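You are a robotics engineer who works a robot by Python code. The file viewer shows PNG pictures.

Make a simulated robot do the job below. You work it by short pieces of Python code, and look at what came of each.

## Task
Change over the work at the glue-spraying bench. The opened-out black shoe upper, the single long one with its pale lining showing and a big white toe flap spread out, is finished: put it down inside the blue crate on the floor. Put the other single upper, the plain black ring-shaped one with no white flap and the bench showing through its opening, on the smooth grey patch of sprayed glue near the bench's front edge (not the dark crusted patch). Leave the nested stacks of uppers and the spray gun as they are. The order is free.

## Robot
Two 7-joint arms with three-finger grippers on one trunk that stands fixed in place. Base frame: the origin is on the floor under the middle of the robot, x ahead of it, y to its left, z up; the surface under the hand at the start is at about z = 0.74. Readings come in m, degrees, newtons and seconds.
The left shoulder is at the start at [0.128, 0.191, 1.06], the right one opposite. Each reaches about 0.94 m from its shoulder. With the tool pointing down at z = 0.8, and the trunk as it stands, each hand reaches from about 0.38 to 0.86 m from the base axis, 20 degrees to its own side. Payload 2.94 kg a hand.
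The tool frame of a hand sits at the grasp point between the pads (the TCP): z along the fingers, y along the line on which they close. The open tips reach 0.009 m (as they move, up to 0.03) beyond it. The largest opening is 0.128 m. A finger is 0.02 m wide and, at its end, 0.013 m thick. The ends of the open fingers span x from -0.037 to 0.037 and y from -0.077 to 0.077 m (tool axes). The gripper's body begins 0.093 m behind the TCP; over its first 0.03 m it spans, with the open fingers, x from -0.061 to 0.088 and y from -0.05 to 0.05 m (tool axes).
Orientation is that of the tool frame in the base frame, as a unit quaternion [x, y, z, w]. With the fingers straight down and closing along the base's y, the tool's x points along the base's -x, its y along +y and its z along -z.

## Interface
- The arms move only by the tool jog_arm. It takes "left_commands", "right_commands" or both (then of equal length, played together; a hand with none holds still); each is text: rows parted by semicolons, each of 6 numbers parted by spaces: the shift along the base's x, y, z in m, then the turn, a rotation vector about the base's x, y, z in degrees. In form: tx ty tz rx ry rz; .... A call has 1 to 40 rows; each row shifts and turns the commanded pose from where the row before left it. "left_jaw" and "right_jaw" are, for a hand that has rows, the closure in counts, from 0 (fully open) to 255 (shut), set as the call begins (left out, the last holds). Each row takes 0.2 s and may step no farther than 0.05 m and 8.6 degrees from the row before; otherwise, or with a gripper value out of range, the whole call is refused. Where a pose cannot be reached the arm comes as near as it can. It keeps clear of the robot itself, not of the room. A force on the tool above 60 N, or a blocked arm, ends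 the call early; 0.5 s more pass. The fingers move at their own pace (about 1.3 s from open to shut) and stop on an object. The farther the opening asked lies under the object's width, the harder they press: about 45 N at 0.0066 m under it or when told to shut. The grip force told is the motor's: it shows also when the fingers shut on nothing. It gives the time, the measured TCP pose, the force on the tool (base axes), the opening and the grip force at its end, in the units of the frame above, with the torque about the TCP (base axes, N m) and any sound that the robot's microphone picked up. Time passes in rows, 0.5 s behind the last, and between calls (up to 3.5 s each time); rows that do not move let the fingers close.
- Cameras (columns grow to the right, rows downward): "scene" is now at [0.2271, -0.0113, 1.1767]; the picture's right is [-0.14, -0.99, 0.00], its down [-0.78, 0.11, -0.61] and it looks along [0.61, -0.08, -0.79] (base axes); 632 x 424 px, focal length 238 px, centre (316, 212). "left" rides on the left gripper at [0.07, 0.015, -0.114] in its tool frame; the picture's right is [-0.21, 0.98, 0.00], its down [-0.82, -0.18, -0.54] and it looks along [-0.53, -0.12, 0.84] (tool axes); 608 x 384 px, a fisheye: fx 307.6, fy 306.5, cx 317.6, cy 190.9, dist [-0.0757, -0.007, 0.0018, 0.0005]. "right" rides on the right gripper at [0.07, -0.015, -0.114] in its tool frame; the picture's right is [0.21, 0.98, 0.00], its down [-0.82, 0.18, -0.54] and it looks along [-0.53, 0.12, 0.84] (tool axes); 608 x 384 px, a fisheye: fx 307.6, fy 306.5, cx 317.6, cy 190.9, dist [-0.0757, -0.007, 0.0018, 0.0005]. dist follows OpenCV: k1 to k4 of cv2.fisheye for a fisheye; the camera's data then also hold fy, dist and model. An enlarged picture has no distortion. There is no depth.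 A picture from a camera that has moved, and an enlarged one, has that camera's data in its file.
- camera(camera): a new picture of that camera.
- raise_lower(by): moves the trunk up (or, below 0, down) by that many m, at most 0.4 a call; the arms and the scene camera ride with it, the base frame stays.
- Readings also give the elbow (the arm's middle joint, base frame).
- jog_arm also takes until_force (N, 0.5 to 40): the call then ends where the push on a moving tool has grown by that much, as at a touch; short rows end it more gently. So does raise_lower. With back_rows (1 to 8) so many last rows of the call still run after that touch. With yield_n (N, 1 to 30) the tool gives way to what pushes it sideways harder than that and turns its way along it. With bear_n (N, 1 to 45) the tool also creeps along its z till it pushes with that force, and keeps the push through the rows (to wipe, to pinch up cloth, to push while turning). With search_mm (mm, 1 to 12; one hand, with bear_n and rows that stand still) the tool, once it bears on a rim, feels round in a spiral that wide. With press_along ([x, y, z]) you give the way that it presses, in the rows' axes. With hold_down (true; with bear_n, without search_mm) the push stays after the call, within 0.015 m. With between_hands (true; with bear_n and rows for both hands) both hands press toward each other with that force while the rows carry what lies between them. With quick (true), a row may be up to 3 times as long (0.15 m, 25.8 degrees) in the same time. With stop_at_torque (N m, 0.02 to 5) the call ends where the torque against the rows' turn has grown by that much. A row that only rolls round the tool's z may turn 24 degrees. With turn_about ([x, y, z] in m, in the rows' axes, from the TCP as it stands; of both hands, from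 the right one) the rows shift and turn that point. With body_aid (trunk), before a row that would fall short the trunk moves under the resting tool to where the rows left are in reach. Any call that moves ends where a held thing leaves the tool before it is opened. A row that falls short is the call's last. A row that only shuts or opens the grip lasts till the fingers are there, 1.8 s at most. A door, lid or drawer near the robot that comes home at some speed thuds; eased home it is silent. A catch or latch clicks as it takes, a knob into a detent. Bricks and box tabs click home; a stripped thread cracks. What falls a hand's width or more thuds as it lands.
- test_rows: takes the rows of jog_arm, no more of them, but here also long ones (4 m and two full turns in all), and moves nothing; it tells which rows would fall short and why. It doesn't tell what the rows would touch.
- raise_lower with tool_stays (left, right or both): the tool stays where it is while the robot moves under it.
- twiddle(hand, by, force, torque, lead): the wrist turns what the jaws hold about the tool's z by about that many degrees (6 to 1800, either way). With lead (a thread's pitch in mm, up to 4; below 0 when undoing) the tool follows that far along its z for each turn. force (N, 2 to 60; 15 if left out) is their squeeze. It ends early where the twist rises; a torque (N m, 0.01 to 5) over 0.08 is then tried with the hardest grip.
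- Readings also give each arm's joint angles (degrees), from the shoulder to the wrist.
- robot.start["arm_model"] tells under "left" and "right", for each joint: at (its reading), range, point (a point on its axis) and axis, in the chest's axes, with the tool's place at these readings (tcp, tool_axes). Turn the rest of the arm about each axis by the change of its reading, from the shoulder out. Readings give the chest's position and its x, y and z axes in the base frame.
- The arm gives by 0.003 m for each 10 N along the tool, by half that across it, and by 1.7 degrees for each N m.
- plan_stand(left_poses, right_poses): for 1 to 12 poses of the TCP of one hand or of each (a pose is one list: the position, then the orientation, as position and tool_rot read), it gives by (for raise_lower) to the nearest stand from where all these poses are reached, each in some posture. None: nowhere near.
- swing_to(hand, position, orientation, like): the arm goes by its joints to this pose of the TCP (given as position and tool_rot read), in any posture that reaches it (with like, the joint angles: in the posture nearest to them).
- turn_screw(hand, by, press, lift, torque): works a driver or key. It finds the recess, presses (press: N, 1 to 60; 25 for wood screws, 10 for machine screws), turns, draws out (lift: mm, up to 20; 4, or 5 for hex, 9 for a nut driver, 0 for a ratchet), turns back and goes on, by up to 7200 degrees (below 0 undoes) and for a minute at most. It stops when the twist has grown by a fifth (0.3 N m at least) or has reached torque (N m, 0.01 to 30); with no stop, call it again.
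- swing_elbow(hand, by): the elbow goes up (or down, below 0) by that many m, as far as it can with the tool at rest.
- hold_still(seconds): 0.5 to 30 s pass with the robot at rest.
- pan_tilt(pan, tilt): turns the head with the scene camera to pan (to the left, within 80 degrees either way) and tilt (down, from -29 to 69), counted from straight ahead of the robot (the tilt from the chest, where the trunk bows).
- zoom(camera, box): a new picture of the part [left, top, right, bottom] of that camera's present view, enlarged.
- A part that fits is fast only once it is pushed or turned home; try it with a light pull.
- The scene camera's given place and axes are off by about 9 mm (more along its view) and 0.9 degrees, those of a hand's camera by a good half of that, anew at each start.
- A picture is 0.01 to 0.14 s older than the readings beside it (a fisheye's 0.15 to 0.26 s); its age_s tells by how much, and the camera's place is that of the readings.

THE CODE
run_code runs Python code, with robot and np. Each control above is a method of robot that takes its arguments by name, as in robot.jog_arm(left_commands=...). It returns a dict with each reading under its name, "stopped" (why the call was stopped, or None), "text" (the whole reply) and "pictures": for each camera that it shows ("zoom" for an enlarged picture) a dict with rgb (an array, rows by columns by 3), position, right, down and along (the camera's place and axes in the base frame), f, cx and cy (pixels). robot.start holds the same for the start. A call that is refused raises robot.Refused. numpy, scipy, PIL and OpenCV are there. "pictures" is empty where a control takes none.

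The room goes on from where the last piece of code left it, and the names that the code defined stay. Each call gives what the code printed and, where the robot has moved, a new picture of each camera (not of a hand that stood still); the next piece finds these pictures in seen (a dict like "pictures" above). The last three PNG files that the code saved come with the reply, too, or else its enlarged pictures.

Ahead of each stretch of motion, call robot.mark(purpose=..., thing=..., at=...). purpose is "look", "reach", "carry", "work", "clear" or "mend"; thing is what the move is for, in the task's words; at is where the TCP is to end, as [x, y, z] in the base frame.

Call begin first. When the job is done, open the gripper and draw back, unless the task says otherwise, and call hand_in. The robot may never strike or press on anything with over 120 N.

Request:
begin()

```text
The code runs in /workdir/runs/start0.
clock: 0.0
left_position: [0.5461, 0.1576, 0.9586]
left_tool_rot: [0.0, 1.0, 0.0, 0.0]
left_contact_force: [0.0, 0.2, 0.2]
left_moment: [0.02, 0.0, 0.02]
left_opening: 0.128
left_gripper_force: 0.1
left_joint angles: [103.2, 68.4, -36.7, 112.7, -83.2, 115.2, -111.3]
left_elbow: [0.4061, 0.4279, 1.052]
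right_position: [0.5917, -0.2741, 0.9315]
right_tool_rot: [0.0, 1.0, -0.001, 0.0]
right_contact_force: [-0.8, -0.2, -0.1]
right_moment: [-0.02, 0.02, -0.01]
right_opening: 0.1279
right_gripper_force: 0.0
right_joint angles: [89.5, 75.3, -25.9, 102.7, 88.6, -115.2, 46.1]
right_elbow: [0.36, -0.4745, 1.026]
trunk travel left (down, up): [-0.264, 0.283]
chest position: [0.0805, 0.0001, 1.065]
chest axes: [[0.8061, 0.0002, -0.5918], [-0.0002, 1.0, 0.0], [0.5918, 0.0001, 0.8061]]
head pan, tilt: [-7.9, 52.3]
at 0 s; pictures: scene, right, left
```

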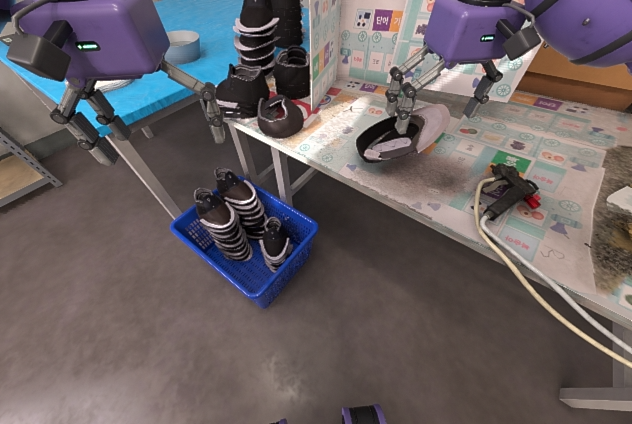

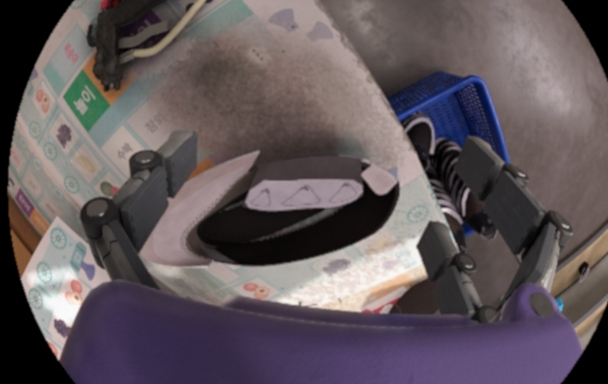

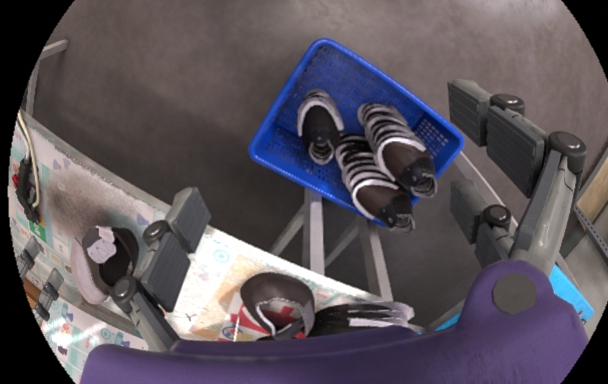

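```python
import numpy as np
from PIL import Image
print(robot.start.keys())
for k,p in robot.start['pictures'].items():
    print(k,{a:b for a,b in p.items() if a!='rgb'})
print(robot.start['arm_model'])
z1=robot.zoom(camera='scene',box=[330,80,490,200])
z2=robot.zoom(camera='scene',box=[200,30,360,150])
z3=robot.zoom(camera='scene',box=[155,155,335,315])
print({a:b for a,b in z1['pictures']['zoom'].items() if a!='rgb'}, z1['pictures']['zoom']['rgb'].shape)
```

```text
dict_keys(['stopped', 'text', 'clock', 'left_position', 'left_tool_rot', 'left_contact_force', 'left_moment', 'left_opening', 'left_gripper_force', 'left_joint angles', 'left_elbow', 'right_position', 'right_tool_rot', 'right_contact_force', 'right_moment', 'right_opening', 'right_gripper_force', 'right_joint angles', 'right_elbow', 'trunk travel left (down, up)', 'chest position', 'chest axes', 'head pan, tilt', 'pictures', 'arm_model'])
scene {'position': array([ 0.2271, -0.0113,  1.1767]), 'right': array([-0.137 , -0.9906,  0.    ]), 'down': array([-0.784 ,  0.1084, -0.6113]), 'along': array([ 0.6055, -0.0838, -0.7914]), 'f': 238.1, 'cx': 316.0, 'cy': 212.0, 'age_s': 0.028}
right {'position': array([ 0.5214, -0.2899,  1.0457]), 'right': array([-2.149e-01,  9.766e-01,  9.000e-04]), 'down': array([0.8213, 0.1802, 0.5413]), 'along': array([ 0.5285,  0.117 , -0.8408]), 'f': 307.6, 'cx': 317.6, 'cy': 190.9, 'fy': 306.5, 'dist': array([-0.0757, -0.007 ,  0.0018,  0.0005]), 'model': 'fisheye', 'age_s': 0.201}
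left {'position': array([0.4753, 0.1729, 1.073 ]), 'right': array([0.2138, 0.9769, 0.0013]), 'down': array([ 0.8212, -0.1804,  0.5412]), 'along': array([ 0.529 , -0.1146, -0.8408]), 'f': 307.6, 'cx': 317.6, 'cy': 190.9, 'fy': 306.5, 'dist': array([-0.0757, -0.007 ,  0.0018,  0.0005]), 'model': 'fisheye', 'age_s': 0.237}
{'left': {'at': [103.21, 68.39, -36.7, 112.74, -83.17, 115.16, -111.31], 'range': [[-66.0, 170.0], [-23.0, 147.0], [-147.0, 147.0], [2.0, 144.0], [-164.0, 164.0], [-115.0, 115.0], [-172.0, 172.0]], 'point': [[0.02, 0.1256, 0.0], [0.041, 0.1907, 0.0253], [0.1076, 0.2674, 0.0654], [0.2715, 0.427, 0.182], [0.2938, 0.3491, 0.2592], [0.2969, 0.1565, 0.3821], [0.3294, 0.1565, 0.3377]], 'axis': [[0.0, -0.9553, -0.2955], [-0.2285, -0.2877, 0.9301], [-0.61, -0.7023, -0.3671], [0.7449, -0.3501, -0.5679], [-0.0136, 0.8431, -0.5375], [0.7509, 0.3636, 0.5513], [-0.5919, 0.0001, 0.806]], 'slides': [False, False, False, False, False, False, False], 'tcp': [0.4378, 0.1564, 0.1902], 'tool_axes': [[-0.806, -0.0002, -0.5919], [-0.0001, 1.0, -0.0002], [0.5919, -0.0001, -0.806]]}, 'right': {'at': [89.48, 75.29, -25.92, 102.72, 88.63, -115.17, 46.11], 'range': [[-66.0, 170.0], [-23.0, 147.0], [-147.0, 147.0], [2.0, 144.0], [-164.0, 164.0], [-115.0, 115.0], [-172.0, 172.0]], 'point': [[0.02, -0.1256, 0.0], [0.0416, -0.1923, 0.0204], [0.0993, -0.281, 0.0473], [0.2458, -0.4728, 0.1347], [0.2918, -0.4241, 0.2244], [0.3497, -0.2751, 0.3876], [0.3823, -0.2751, 0.3433]], 'axis': [[0.0, -0.9553, 0.2955], [-0.0092, -0.2955, -0.9553], [0.5284, -0.8125, 0.2463], [-0.7595, -0.3229, 0.5647], [0.2537, 0.6524, 0.7142], [0.5807, -0.6932, 0.427], [0.5923, -0.0001, -0.8057]], 'slides': [False, False, False, False, False, False, False], 'tcp': [0.4907, -0.2751, 0.1958], 'tool_axes': [[-0.8057, -0.0001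, -0.5923], [0.0, 1.0, -0.0001], [0.5923, -0.0001, -0.8057]]}}
{'position': array([ 0.2271, -0.0113,  1.1767]), 'right': array([-0.137 , -0.9906,  0.    ]), 'down': array([-0.784 ,  0.1084, -0.6113]), 'along': array([ 0.6055, -0.0838, -0.7914]), 'f': 841.3, 'cx': -16.1, 'cy': 466.4, 'age_s': 0.028} (424, 632, 3)
at 0 s; pictures: 002_zoom.png, 003_zoom.png, 004_zoom.png
```

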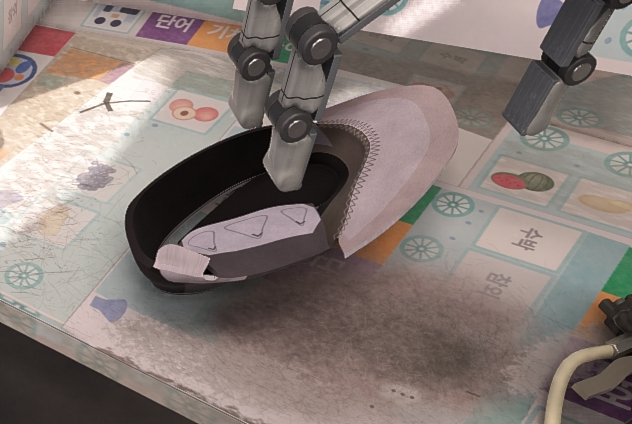

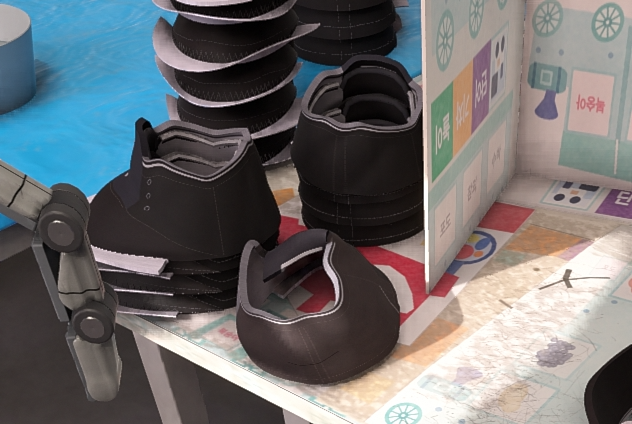

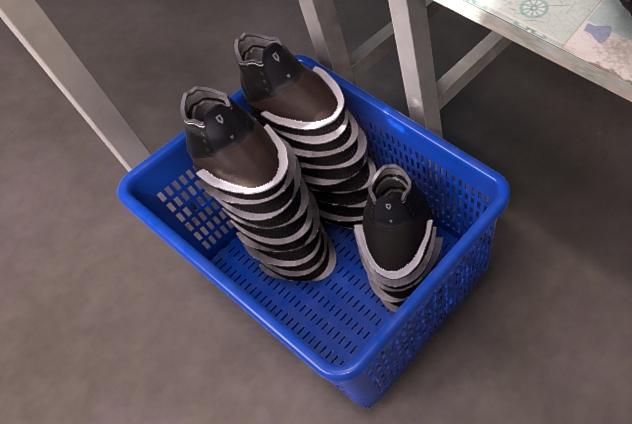

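```python
Z={}
Z['s_up']=z1['pictures']['zoom'];Z['s_ring']=z2['pictures']['zoom'];Z['s_crate']=z3['pictures']['zoom']
Z['r_up']=robot.zoom(camera='right',box=[130,100,420,300])['pictures']['zoom']
Z['l_crate']=robot.zoom(camera='left',box=[230,30,480,240])['pictures']['zoom']
Z['l_ring']=robot.zoom(camera='left',box=[200,240,360,350])['pictures']['zoom']
for k in Z: print(k,{a:b for a,b in Z[k].items() if a!='rgb'})
```

```text
s_up {'position': array([ 0.2271, -0.0113,  1.1767]), 'right': array([-0.137 , -0.9906,  0.    ]), 'down': array([-0.784 ,  0.1084, -0.6113]), 'along': array([ 0.6055, -0.0838, -0.7914]), 'f': 841.3, 'cx': -16.1, 'cy': 466.4, 'age_s': 0.028}
s_ring {'position': array([ 0.2271, -0.0113,  1.1767]), 'right': array([-0.137 , -0.9906,  0.    ]), 'down': array([-0.784 ,  0.1084, -0.6113]), 'along': array([ 0.6055, -0.0838, -0.7914]), 'f': 841.3, 'cx': 443.2, 'cy': 643.1, 'age_s': 0.028}
s_crate {'position': array([ 0.2271, -0.0113,  1.1767]), 'right': array([-0.137 , -0.9906,  0.    ]), 'down': array([-0.784 ,  0.1084, -0.6113]), 'along': array([ 0.6055, -0.0838, -0.7914]), 'f': 630.9, 'cx': 504.1, 'cy': 151.1, 'age_s': 0.028}
r_up {'position': array([ 0.5214, -0.2899,  1.0457]), 'right': array([-2.149e-01,  9.766e-01,  9.000e-04]), 'down': array([0.8213, 0.1802, 0.5413]), 'along': array([ 0.5285,  0.117 , -0.8408]), 'f': 526.3, 'cx': 413.0, 'cy': 281.4, 'age_s': 0.201}
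l_crate {'position': array([0.4753, 0.1729, 1.073 ]), 'right': array([0.2138, 0.9769, 0.0013]), 'down': array([ 0.8212, -0.1804,  0.5412]), 'along': array([ 0.529 , -0.1146, -0.8408]), 'f': 583.5, 'cx': 196.5, 'cy': 454.5, 'age_s': 0.237}
l_ring {'position': array([0.4753, 0.1729, 1.073 ]), 'right': array([0.2138, 0.9769, 0.0013]), 'down': array([ 0.8212, -0.1804,  0.5412]), 'along': array([ 0.529 , -0.1146, -0.8408]), 'f': 971.8, 'cx': 454.7, 'cy': -84.0, 'age_s': 0.237}
at 0 s; pictures: 005_zoom.png, 006_zoom.png, 007_zoom.png
```

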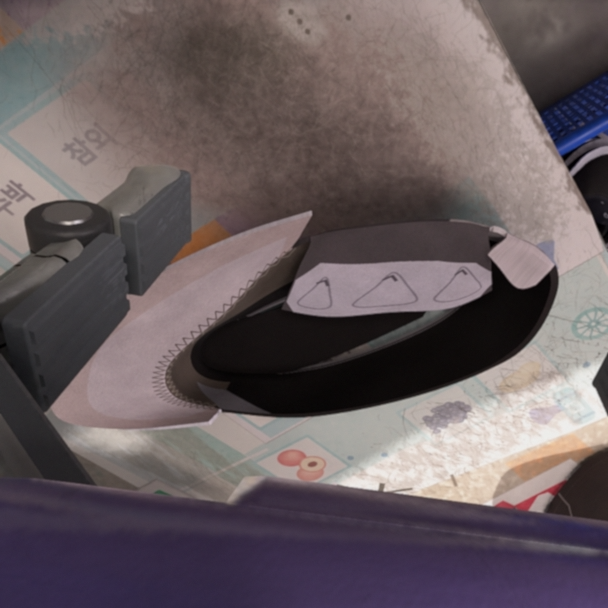

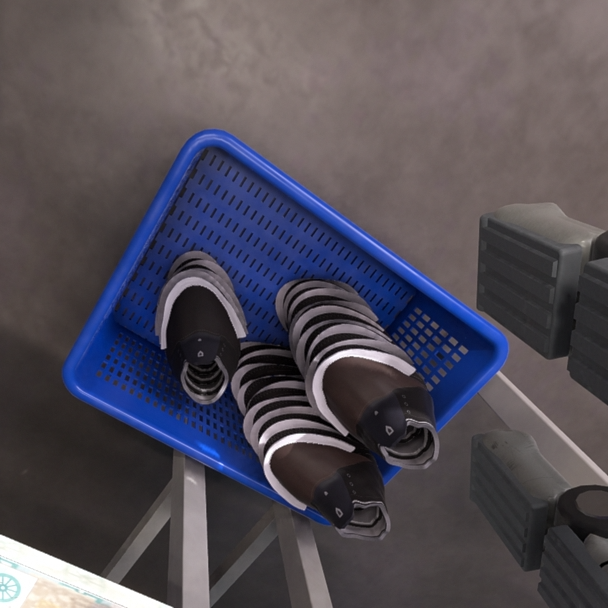

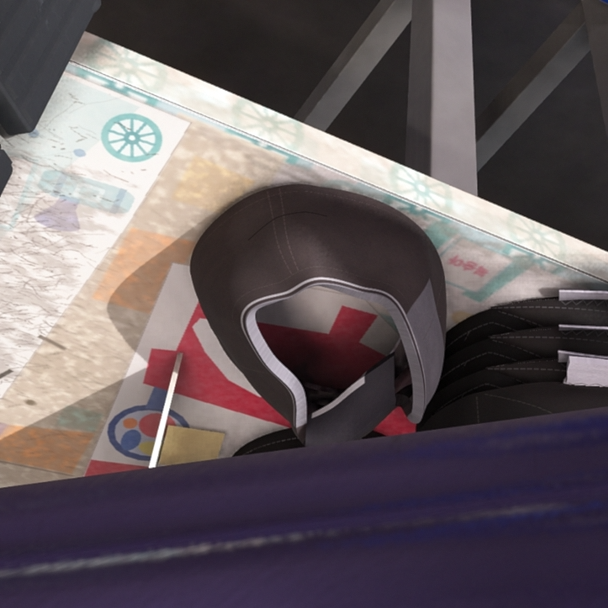

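```python
import cv2
def ray(p,u,v):
    if p.get('model')=='fisheye':
        K=np.array([[p['f'],0,p['cx']],[0,p['fy'],p['cy']],[0,0,1.]])
        x,y=cv2.fisheye.undistortPoints(np.array([[[u,v]]],float),K,np.array(p['dist'],float))[0,0]
    else:
        x=(u-p['cx'])/p['f'];y=(v-p['cy'])/p['f']
    d=np.array(p['along'])+x*np.array(p['right'])+y*np.array(p['down'])
    return np.array(p['position'],float),d/np.linalg.norm(d)
def onz(p,u,v,z):
    o,d=ray(p,u,v);return o+d*(z-o[2])/d[2]
def tri(*obs):
    A=np.zeros((3,3));b=np.zeros(3);R=[]
    for p,u,v in obs:
        o,d=ray(p,u,v);M=np.eye(3)-np.outer(d,d);A+=M;b+=M@o;R.append((o,M))
    X=np.linalg.solve(A,b)
    return X.round(4),[round(float(np.linalg.norm(M@(X-o))),4) for o,M in R]
def proj(p,X):
    d=np.array(X)-np.array(p['position']);c=np.array([d@p['right'],d@p['down'],d@p['along']])
    if p.get('model')=='fisheye':
        r=np.hypot(c[0],c[1]);th=np.arctan2(r,c[2]);k=p['dist']
        td=th*(1+k[0]*th**2+k[1]*th**4+k[2]*th**6+k[3]*th**8)
        return np.array([p['cx']+p['f']*td*c[0]/r,p['cy']+p['fy']*td*c[1]/r])
    return np.array([p['cx']+p['f']*c[0]/c[2],p['cy']+p['f']*c[1]/c[2]])
S,Rr=Z['s_up'],Z['r_up']
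for n,a,b in [('peach',(205,112),(313,465)),('grape',(95,178),(447,415)),('wheel',(22,275),(592,323)),('dots',(403,393),(299,21)),('flapcorner near',(346,258),(312,211)),('tri1',(296,213),(318,295)),('tri2',(248,228),(388,292)),('tri3',(203,241),(460,286)),('tab',(183,262),(522,262)),('flapcorner far',(318,122),(220,412))]:
    print(n,tri((S,*a),(Rr,*b)))
S,L=Z['s_crate'],Z['l_crate']
for n,a,b in [('near corner',(340,380),(207,131)),('left corner',(119,190),(507,350)),('right corner',(508,190),(65,385)),('short stack logo',(387,207),(200,354)),('stack logo',(220,119),(389,431)),('stack2 logo',(276,57),(339,513))]:
    print(n,tri((S,*a),(L,*b)))
S,L=Z['s_ring'],Z['l_ring']
for n,a,b in [('wheel',(403,414),(132,137)),('heel top',(298,320),(301,282)),('heel bottom',(326,384),(274,186)),('board corner',(428,294),(180,352))]:
    print(n,tri((S,*a),(L,*b)))
```

```text
peach (array([ 0.8634, -0.2903,  0.7924]), [0.0061, 0.0061])
grape (array([ 0.8283, -0.1926,  0.7584]), [0.0086, 0.0086])
wheel (array([ 0.7212, -0.1131,  0.7526]), [0.0081, 0.0081])
dots (array([ 0.5634, -0.3364,  0.7673]), [0.0005, 0.0005])
flapcorner near (array([ 0.6373, -0.3117,  0.8199]), [0.0026, 0.0026])
tri1 (array([ 0.6929, -0.3021,  0.8132]), [0.0059, 0.0059])
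tri2 (array([ 0.6857, -0.2653,  0.8092]), [0.006, 0.006])
tri3 (array([ 0.6724, -0.2282,  0.8115]), [0.0063, 0.0063])
tab (array([ 0.6457, -0.2041,  0.8189]), [0.0049, 0.0049])
flapcorner far (array([ 0.7839, -0.3496,  0.8246]), [0.0064, 0.0064])
near corner (array([0.5286, 0.1724, 0.315 ]), [0.003, 0.003])
left corner (array([0.8416, 0.4954, 0.3812]), [0.0006, 0.0006])
right corner (array([ 0.8011, -0.0942,  0.3135]), [0.0056, 0.0056])
short stack logo (array([0.7971, 0.1051, 0.3108]), [0.006, 0.006])
stack logo (array([0.8634, 0.3151, 0.4881]), [0.0051, 0.0051])
stack2 logo (array([0.9758, 0.2464, 0.4895]), [0.0083, 0.0083])
wheel (array([ 0.7772, -0.0519,  0.7494]), [0.0095, 0.0095])
heel top (array([0.8321, 0.0221, 0.803 ]), [0.0106, 0.0106])
heel bottom (array([0.8171, 0.0066, 0.7555]), [0.0092, 0.0092])
board corner (array([ 0.9501, -0.0948,  0.7472]), [0.0116, 0.0116])
at 0 s; pictures: none, as the robot has not moved
```

```python
def tiles(cam,box,w,h):
    out=[]
    xs=np.linspace(box[0],box[2]-w,max(1,int(np.ceil((box[2]-box[0]-w)/(w*0.85)))+1))
    ys=np.linspace(box[1],box[3]-h,max(1,int(np.ceil((box[3]-box[1]-h)/(h*0.85)))+1))
    for y in ys:
        for x in xs:
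            try: out.append(robot.zoom(camera=cam,box=[int(x),int(y),int(x)+w,int(y)+h])['pictures']['zoom'])
            except robot.Refused as e: print('ref',x,y,e)
    return out
def sample(T,P):
    sh=P.shape[:2];img=np.zeros(sh+(3,),np.uint8);best=np.full(sh,0.0)
    for p in T:
        d=P-p['position'];z=d@p['along'];u=p['cx']+p['f']*(d@p['right'])/z;v=p['cy']+p['f']*(d@p['down'])/z
        H,W=p['rgb'].shape[:2]
        m=np.minimum(np.minimum(u,W-1-u),np.minimum(v,H-1-v));m[z<=0]=-1
        s=cv2.remap(p['rgb'],u.astype(np.float32),v.astype(np.float32),cv2.INTER_LINEAR)
        k=m>best;img[k]=s[k];best[k]=m[k]
    return img
def ortho(T,z,x0,x1,y0,y1,res):
    xs=np.arange(x1,x0,-res);ys=np.arange(y1,y0,-res)
    X,Y=np.meshgrid(xs,ys,indexing='ij')
    return sample(T,np.dstack([X,Y,np.full_like(X,z)]))
TS=tiles('scene',[150,0,632,320],126,84)
TR=tiles('right',[30,0,520,330],110,110)
TL=tiles('left',[20,20,480,350],100,100)
print(len(TS),len(TR),len(TL))
ext=(0.40,1.10,-0.70,0.25,0.001)
oS,oR,oL=[ortho(T,0.74,*ext) for T in (TS,TR,TL)]
for n,o in zip('SRL',(oS,oR,oL)): Image.fromarray(o).save(f'o{n}.png')
```

```text
25 24 24
at 0 s; pictures: oS.png, oR.png, oL.png
```

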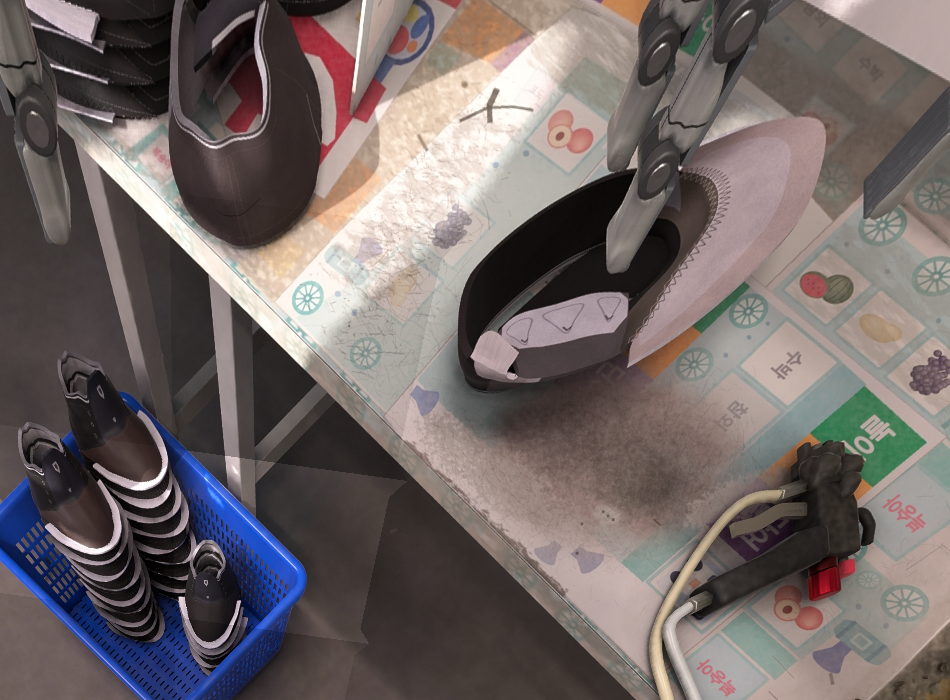

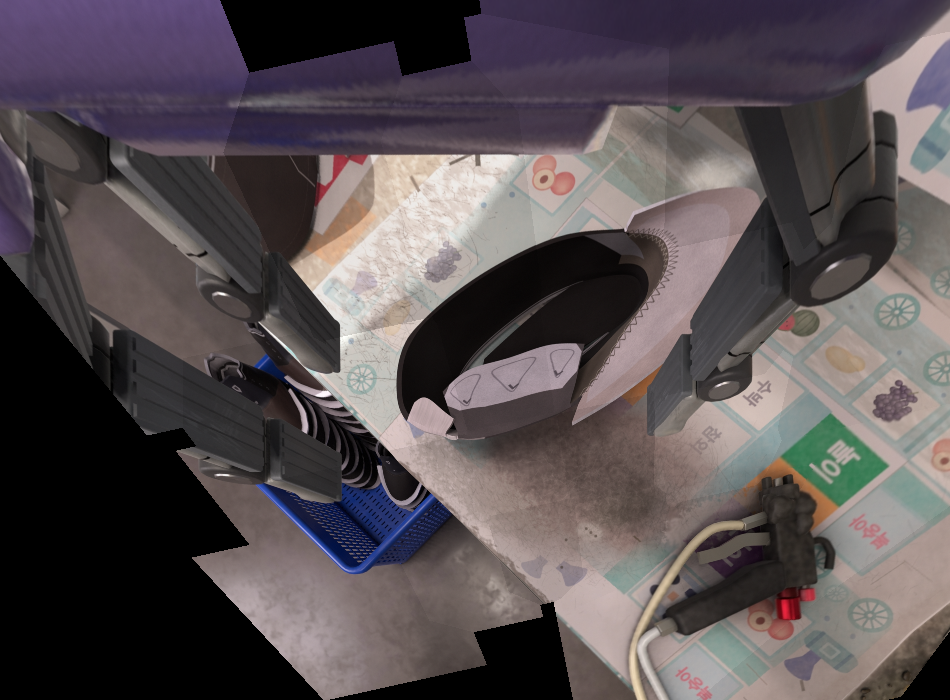

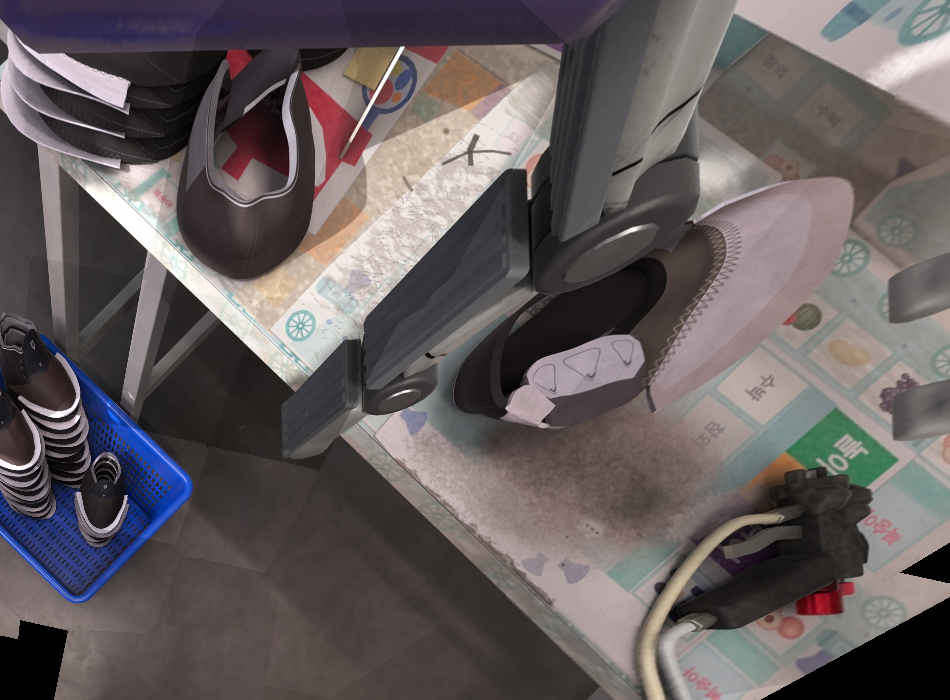

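```python
from scipy.optimize import least_squares
from scipy.spatial.transform import Rotation as Rot
sift=cv2.SIFT_create(contrastThreshold=0.01)
cl=cv2.createCLAHE(3.0,(8,8))
def feats(o): return sift.detectAndCompute(cl.apply(cv2.cvtColor(o,cv2.COLOR_RGB2GRAY)),None)
def match(a,b,maxd=70,thr=2.0):
    (ka,da),(kb,db)=feats(a),feats(b)
    m=cv2.BFMatcher().knnMatch(da,db,k=2)
    g=[x for x,y in m if x.distance<0.85*y.distance and np.linalg.norm(np.subtract(ka[x.queryIdx].pt,kb[x.trainIdx].pt))<maxd]
    A=np.float32([ka[x.queryIdx].pt for x in g]);B=np.float32([kb[x.trainIdx].pt for x in g])
    H,i=cv2.findHomography(A,B,cv2.RANSAC,thr);i=i.ravel()>0
    return A[i],B[i]
def o2w(A,ext,z=0.74): return np.c_[ext[1]-A[:,1]*ext[4],ext[3]-A[:,0]*ext[4],np.full(len(A),z)]
cams={'S':TS[0],'R':TR[0],'L':TL[0]}
def Rm(p): return np.array([p['right'],p['down'],p['along']]).T
def camdir(p,W):
    d=(W-p['position'])@Rm(p);return d/np.linalg.norm(d,axis=1)[:,None]
O={'S':oS,'R':oR,'L':oL};M=[]
for a,b in ['SR','SL','RL']:
    A,B=match(O[a],O[b]);print(a,b,len(A),A.min(0),A.max(0))
    M.append((a,b,camdir(cams[a],o2w(A,ext)),camdir(cams[b],o2w(B,ext))))
# off-plane matches
S,L=Z['s_crate'],Z['l_crate']
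off=[((387,207),(200,354)),((220,119),(389,431)),((276,57),(339,513))]
offd=[(Rm(S).T@ray(S,*a)[1],Rm(L).T@ray(L,*b)[1]) for a,b in off]
def pose(x,k):
    i='SRL'.index(k);p=cams[k]
    return p['position']+Rm(p)@x[6*i:6*i+3],Rm(p)@Rot.from_rotvec(x[6*i+3:6*i+6]).as_matrix()
def res(x):
    r=[];z=x[18]
    for a,b,da,db in M:
        P=[]
        for k,d in((a,da),(b,db)):
            o,R=pose(x,k);w=d@R.T;P.append(o+w*((z-o[2])/w[:,2])[:,None])
        r.append(((P[0]-P[1])[:,:2]/0.0012).ravel())
    for da,db in offd:
        o1,R1=pose(x,'S');o2,R2=pose(x,'L');n=np.cross(R1@da,R2@db);r.append([(o1-o2)@n/np.linalg.norm(n)/0.002])
    sig=np.r_[[.005,.005,.008],[np.radians(.55)]*3,[.003,.003,.005],[np.radians(.3)]*3,[.003,.003,.005],[np.radians(.3)]*3]
    r.append(x[:18]/sig);r.append([(z-0.74)/0.01])
    return np.concatenate(r)
x0=np.zeros(19);x0[18]=.74
sol=least_squares(res,x0,loss='soft_l1',f_scale=2,x_scale=0.005)
x=sol.x
for i,k in enumerate('SRL'):print(k,x[6*i:6*i+3].round(4),np.degrees(x[6*i+3:6*i+6]).round(2))
print(x[18],np.sqrt(np.mean(res(x)[:-22]**2)),res(x)[-22:].round(1))
C=np.linalg.inv(sol.jac.T@sol.jac);print(np.sqrt(np.diag(C)).round(4))
```

```text
S R 1020 [303.1652 120.3237] [945.2907 690.5433]
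S L 1162 [99.720856   6.9317966] [944.5027  681.59845]
R L 766 [301.0991 153.214 ] [932.98517 689.6365 ]
S [ 0.0001 -0.0044  0.0348] [-0.76  0.07  0.16]
R [ 0.0181  0.0018 -0.0016] [ 0.29  0.02 -0.03]
L [-0.0236 -0.0021  0.0033] [-0.57  0.32  0.36]
0.76273858758366 0.25885251458956837 [ 1.6  0.7  0.7  0.  -0.9  4.3 -1.4  0.1  0.3  6.   0.6 -0.3  1.   0.1
 -0.1 -7.9 -0.7  0.7 -1.9  1.1  1.2  2.3]
[0.0044 0.0033 0.007  0.0004 0.0022 0.0028 0.0084 0.0024 0.0037 0.0005
 0.002  0.003  0.0069 0.0024 0.0038 0.0004 0.002  0.003  0.0087]
at 0 s; pictures: none, as the robot has not moved
```

```python
def res(x):
    r=[];z=x[18]
    for a,b,da,db in M:
        o,R=pose(x,a);w=da@R.T;P=o+w*((z-o[2])/w[:,2])[:,None]
        o,R=pose(x,b);d=(P-o)@R;d/=np.linalg.norm(d,axis=1)[:,None]
        r.append(((d-db)/0.003).ravel())
    for da,db in offd:
        o1,R1=pose(x,'S');o2,R2=pose(x,'L');n=np.cross(R1@da,R2@db);r.append([(o1-o2)@n/np.linalg.norm(n)/0.002])
    sig=np.r_[[.005,.005,.008],[np.radians(.55)]*3,[.003,.003,.005],[np.radians(.3)]*3,[.003,.003,.005],[np.radians(.3)]*3]
    r.append(x[:18]/sig);r.append([(z-0.74)/0.01])
    return np.concatenate(r)
sol=least_squares(res,x0,loss='linear',x_scale=0.005)
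x=sol.x
for i,k in enumerate('SRL'):print(k,x[6*i:6*i+3].round(4),np.degrees(x[6*i+3:6*i+6]).round(2))
print(x[18],np.sqrt(np.mean(res(x)[:-22]**2)),res(x)[-22:].round(1))
C=np.linalg.inv(sol.jac.T@sol.jac);print(np.sqrt(np.diag(C)).round(4))
```

```text
S [-0.004   0.0046  0.0119] [-0.74  0.14  0.16]
R [-0.0013  0.0045 -0.0032] [ 0.3  -0.04 -0.04]
L [-0.0016 -0.003  -0.0025] [-0.6   0.29  0.36]
0.737672035474577 0.14088494746857627 [ 1.7  0.6  0.7 -0.8  0.9  1.5 -1.3  0.3  0.3 -0.4  1.5 -0.6  1.  -0.1
 -0.1 -0.5 -1.  -0.5 -2.   1.   1.2 -0.2]
[0.0021 0.0022 0.0038 0.0005 0.002  0.0026 0.0028 0.0021 0.0031 0.0007
 0.0019 0.0028 0.0027 0.0021 0.0032 0.0006 0.0018 0.0027 0.0036]
at 0 s; pictures: none, as the robot has not moved
```

```python
CAL=x.copy();ZB=0.738
def fix(p,k):
    i='SRL'.index(k);q=dict(p);R=Rm(p)
    q['position']=np.array(p['position'])+R@CAL[6*i:6*i+3];R=R@Rot.from_rotvec(CAL[6*i+3:6*i+6]).as_matrix()
    q['right'],q['down'],q['along']=R.T
    return q
def zm(cam,box): return fix(robot.zoom(camera=cam,box=[int(b) for b in box])['pictures']['zoom'],cam[0].upper())
TSf=[fix(p,'S') for p in TS];TRf=[fix(p,'R') for p in TR];TLf=[fix(p,'L') for p in TL]
def virt(T,target,half,N=900):
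    o=T[0]['position'];a=np.array(target)-o;D=np.linalg.norm(a);a/=D
    r=np.cross(a,[0,0,1]);r/=np.linalg.norm(r);d=np.cross(a,r);f=N/2*D/half
    u,v=np.meshgrid(np.arange(N),np.arange(N))
    P=o+a+((u-N/2)/f)[...,None]*r+((v-N/2)/f)[...,None]*d
    return dict(position=o,right=r,down=d,along=a,f=f,cx=N/2,cy=N/2,rgb=sample(T,P))
def save(p,name,gamma=0.6,grid=True,pts=None):
    im=p['rgb'] if isinstance(p,dict) else p
    im=np.ascontiguousarray((255*(im/255.)**gamma).astype(np.uint8))
    if grid:
        for t in range(0,max(im.shape),100):
            cv2.putText(im,str(t),(t+2,12),0,0.4,(255,255,0),1);cv2.putText(im,str(t),(2,t+12),0,0.4,(255,255,0),1)
            for s in range(0,max(im.shape),100): cv2.drawMarker(im,(t,s),(255,255,0),0,7,1)
    if pts is not None:
        for X in pts:
            u=proj(p,X);cv2.circle(im,(int(u[0]),int(u[1])),3,(0,255,0),-1)
    Image.fromarray(im).save(name)
U={k:virt(T,[0.72,-0.30,0.78],0.18) for k,T in zip('SRL',(TSf,TRf,TLf))}
for k in U: save(U[k],f'u{k}.png')
```

```text
at 0 s; pictures: uS.png, uR.png, uL.png
```

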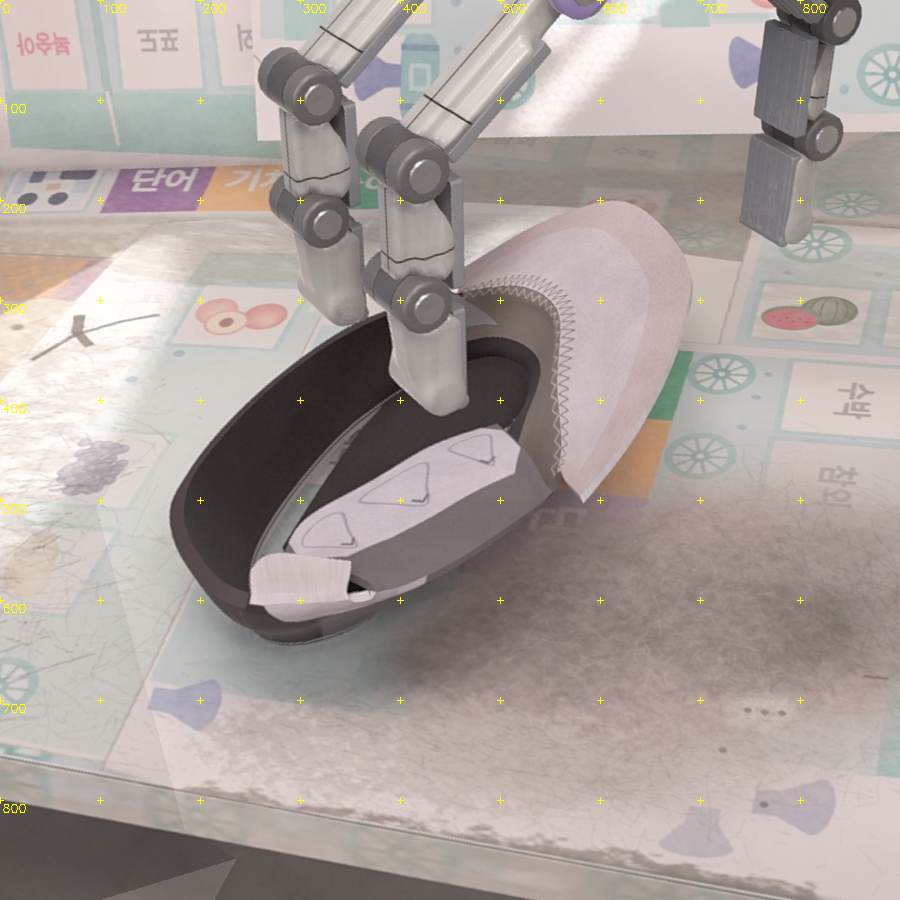

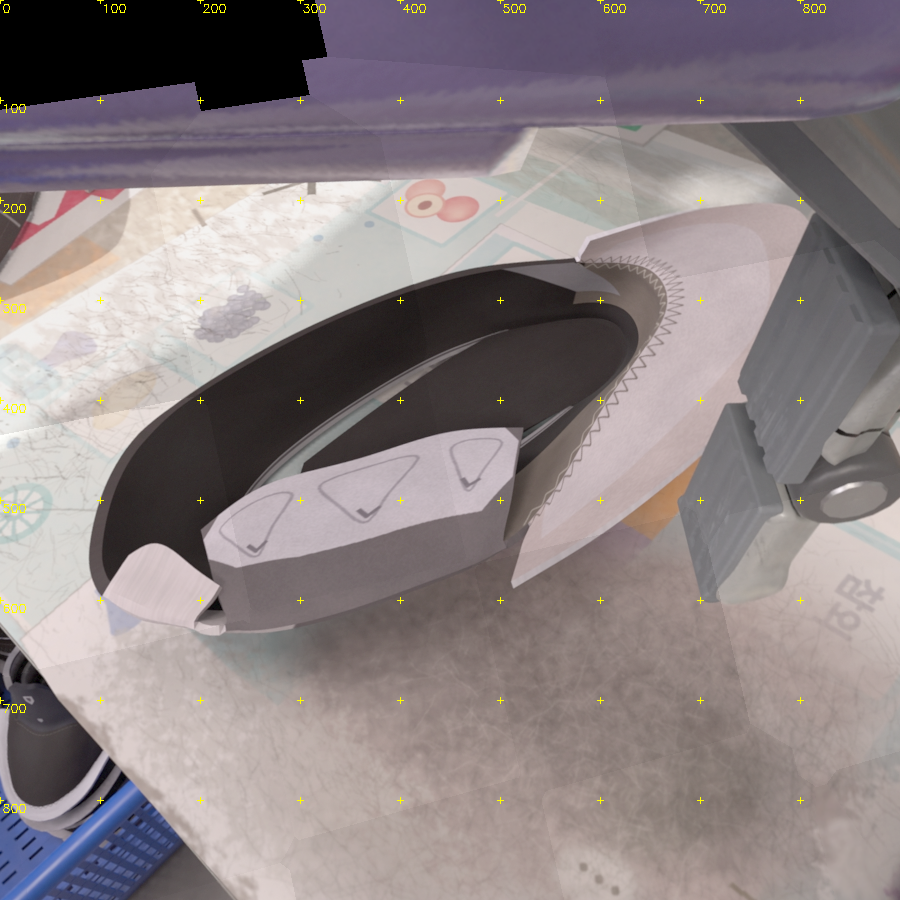

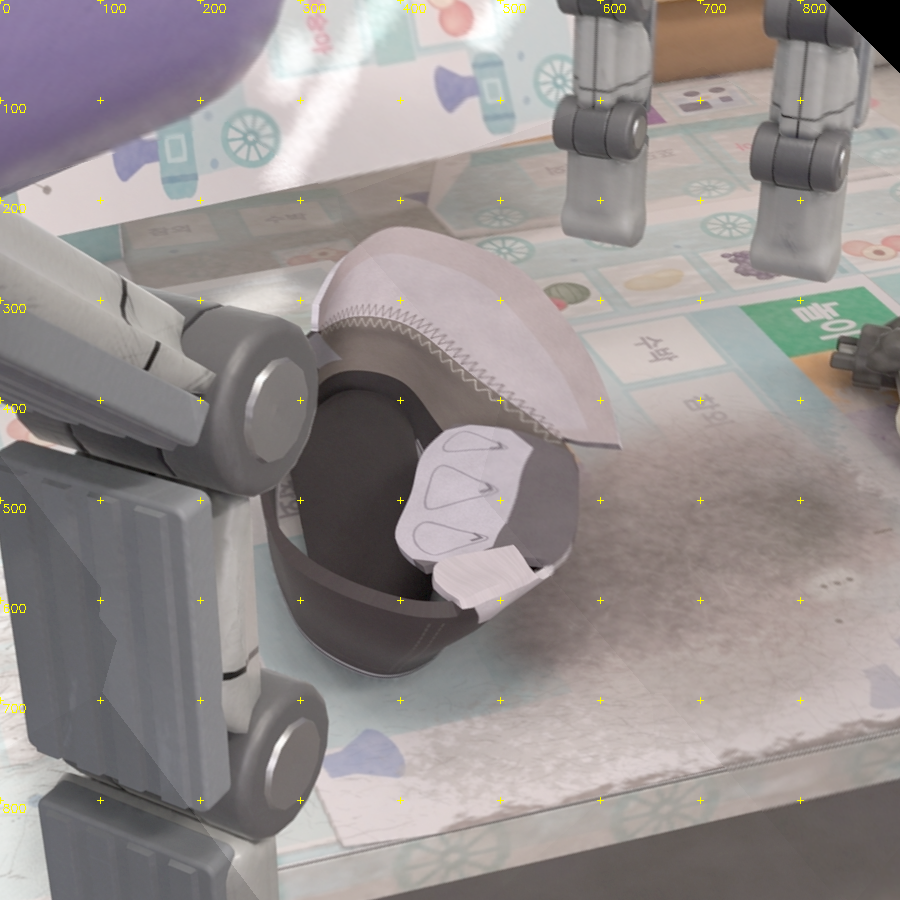

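```python
def t3(V,s=None,r=None,l=None):
    return tri(*[(V[k],*q) for k,q in zip('SRL',(s,r,l)) if q is not None])
for n,a in dict(flapnear=((583,502),(513,586),(621,447)),tri1=((490,462),(469,487),(503,446)),tri2=((424,500),(366,517),(491,488)),tri3=((350,544),(255,552),(482,538)),flapfar=((459,291),(580,262),(315,330)),tabcorner=((350,561),(220,587),(516,546)),tabc2=((251,604),(103,596),(463,608)),patch=((517,474),(482,511),(519,480)),patchend=((427,578),(296,627),None)).items(): print(n,t3(U,*a))
def dens(c,n=300):
    c=np.array(c,float);s=np.r_[0,np.cumsum(np.linalg.norm(np.diff(c,axis=0),axis=1))];t=np.linspace(0,s[-1],n)
    from scipy.interpolate import PchipInterpolator as PI
    return PI(s,c)(t)
def curve(pa,ca,pb,cb,zr=(0.73,0.88)):
    cb=dens(cb);out=[]
    for q in ca:
        zs=np.arange(*zr,0.0005);d=[np.linalg.norm(cb-proj(pb,onz(pa,*q,z)),axis=1).min() for z in zs]
        i=int(np.argmin(d));X=onz(pa,*q,zs[i]);out.append(X);print(q,X.round(4),round(d[i],1))
    return np.array(out)
print('far rim R vs S')
rimR=[(92,575),(90,540),(105,485),(140,432),(200,390),(300,333),(400,290),(500,266)]
rimS=[(200,585),(178,555),(170,515),(185,468),(215,430),(260,390),(320,345),(385,313),(459,291)]
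rimL=[(455,617),(400,614),(350,598),(300,572),(275,545),(265,510),(263,490)]
c1=curve(U['R'],rimR,U['S'],rimS)
print('flap');fl=curve(U['S'],[(520,240),(570,210),(615,201),(660,220),(690,280),(675,360),(635,440)],U['L'],[(313,300),(330,265),(360,238),(400,227),(450,237),(500,260),(550,305),(595,370),(621,447)])
print('collar');co=curve(U['R'],[(250,485),(300,440),(400,375),(480,340)],U['S'],[(252,555),(270,515),(300,475),(350,425),(395,395),(460,365)])
G={k:virt(T,[0.88,0.0,0.78],0.16) for k,T in zip('SRL',(TSf,TRf,TLf))}
for k in 'SL': save(G[k],f'g{k}.png')
save(U['L'],'uL.png',pts=np.r_[c1,fl,co])
```

```text
flapnear (array([ 0.6545, -0.3188,  0.7885]), [0.0005, 0.0001, 0.0004])
tri1 (array([ 0.6995, -0.3062,  0.784 ]), [0.0002, 0.0002, 0.0])
tri2 (array([ 0.6854, -0.2677,  0.7885]), [0.0003, 0.0003, 0.0003])
tri3 (array([ 0.6702, -0.229 ,  0.7926]), [0.0004, 0.0003, 0.0002])
flapfar (array([ 0.8249, -0.3668,  0.7836]), [0.0007, 0.0007, 0.0006])
tabcorner (array([ 0.6534, -0.2202,  0.7995]), [0.0005, 0.0002, 0.0005])
tabc2 (array([ 0.6528, -0.1816,  0.7976]), [0.0003, 0.0001, 0.0002])
patch (array([ 0.6956, -0.3131,  0.7718]), [0.0059, 0.0017, 0.005])
patchend (array([ 0.6426, -0.2446,  0.7896]), [0.0003, 0.0003])
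far rim R vs S
(92, 575) [ 0.6631 -0.1744  0.7935] 26.5
(90, 540) [ 0.6762 -0.1716  0.795 ] 0.6
(105, 485) [ 0.6983 -0.1731  0.7965] 0.7
(140, 432) [ 0.7213 -0.1821  0.7975] 0.6
(200, 390) [ 0.7511 -0.1982  0.786 ] 0.2
(300, 333) [ 0.7344 -0.2473  0.8345] 0.2
(400, 290) [ 0.7952 -0.2817  0.7965] 0.3
(500, 266) [ 0.8174 -0.3277  0.7885] 0.2
flap
(520, 240) [ 0.7462 -0.3483  0.8495] 0.2
(570, 210) [ 0.8613 -0.4535  0.788 ] 0.2
(615, 201) [ 0.844  -0.4678  0.7965] 0.1
(660, 220) [ 0.8192 -0.4768  0.7945] 0.4
(690, 280) [ 0.7658 -0.454   0.793 ] 0.3
(675, 360) [ 0.7162 -0.4083  0.7905] 0.3
(635, 440) [ 0.6784 -0.3603  0.788 ] 0.4
collar
(250, 485) [ 0.6477 -0.2439  0.8675] 0.2
(300, 440) [ 0.6834 -0.2509  0.839 ] 0.1
(400, 375) [ 0.7667 -0.2803  0.773 ] 0.2
(480, 340) [ 0.8087 -0.319   0.749 ] 0.2
at 0 s; pictures: gS.png, gL.png, uL.png
```

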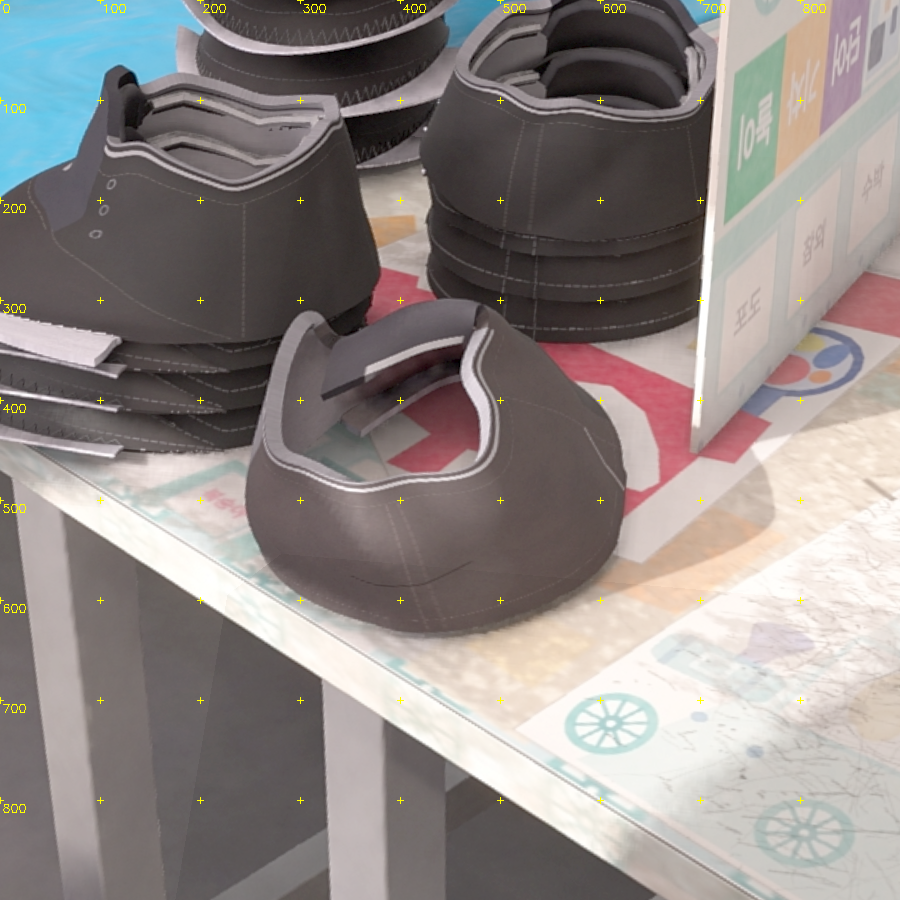

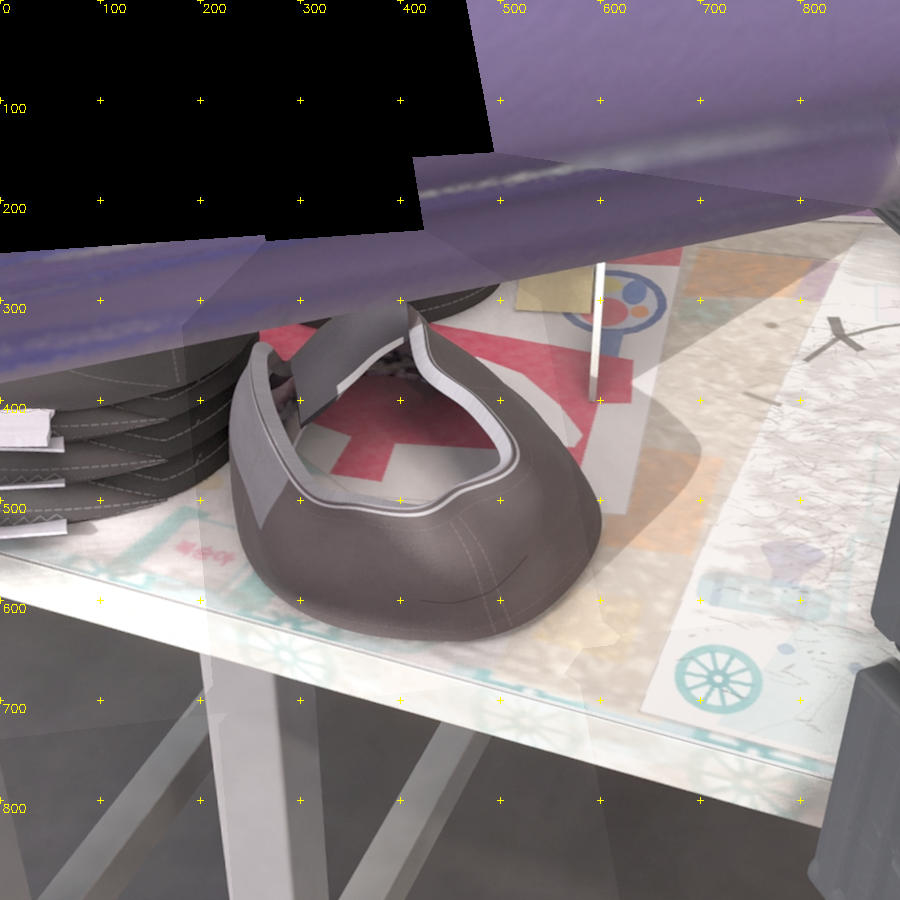

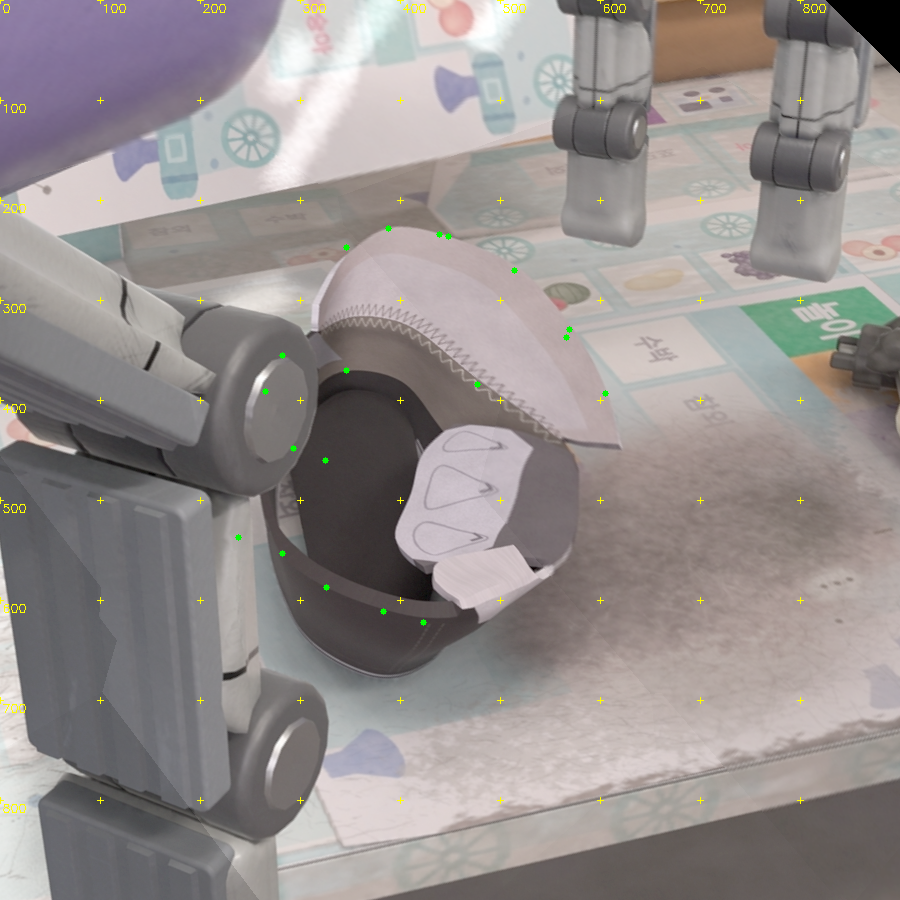

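```python
def gridimg(im,ext,name,gamma=0.6,step=0.05,polys=()):
    im=np.ascontiguousarray((255*(im/255.)**gamma).astype(np.uint8))
    x0,x1,y0,y1,r=ext
    for X in np.arange(np.ceil(x0/step)*step,x1,step):
        v=int(round((x1-X)/r));cv2.putText(im,'%.2f'%X,(2,v),0,0.4,(255,255,0),1)
        for Y in np.arange(np.ceil(y0/step)*step,y1,step):
            u=int(round((y1-Y)/r));cv2.drawMarker(im,(u,v),(255,255,0),0,7,1);cv2.putText(im,'%.2f'%Y,(u-15,12),0,0.4,(255,255,0),1)
    for P in polys:
        P=np.array(P);cv2.polylines(im,[np.int32(np.c_[(y1-P[:,1])/r,(x1-P[:,0])/r])],True,(0,255,0),1)
    Image.fromarray(im).save(name)
e=(0.55,0.95,-0.53,-0.13,0.0005);gridimg(ortho(TRf,0.793,*e),e,'a.png')
K={k:virt(T,[0.80,0.19,0.2],0.36,1000) for k,T in zip('SRL',(TSf,TRf,TLf))}
for k in 'SL': save(K[k],f'k{k}.png')
```

```text
at 0 s; pictures: a.png, kS.png, kL.png
```

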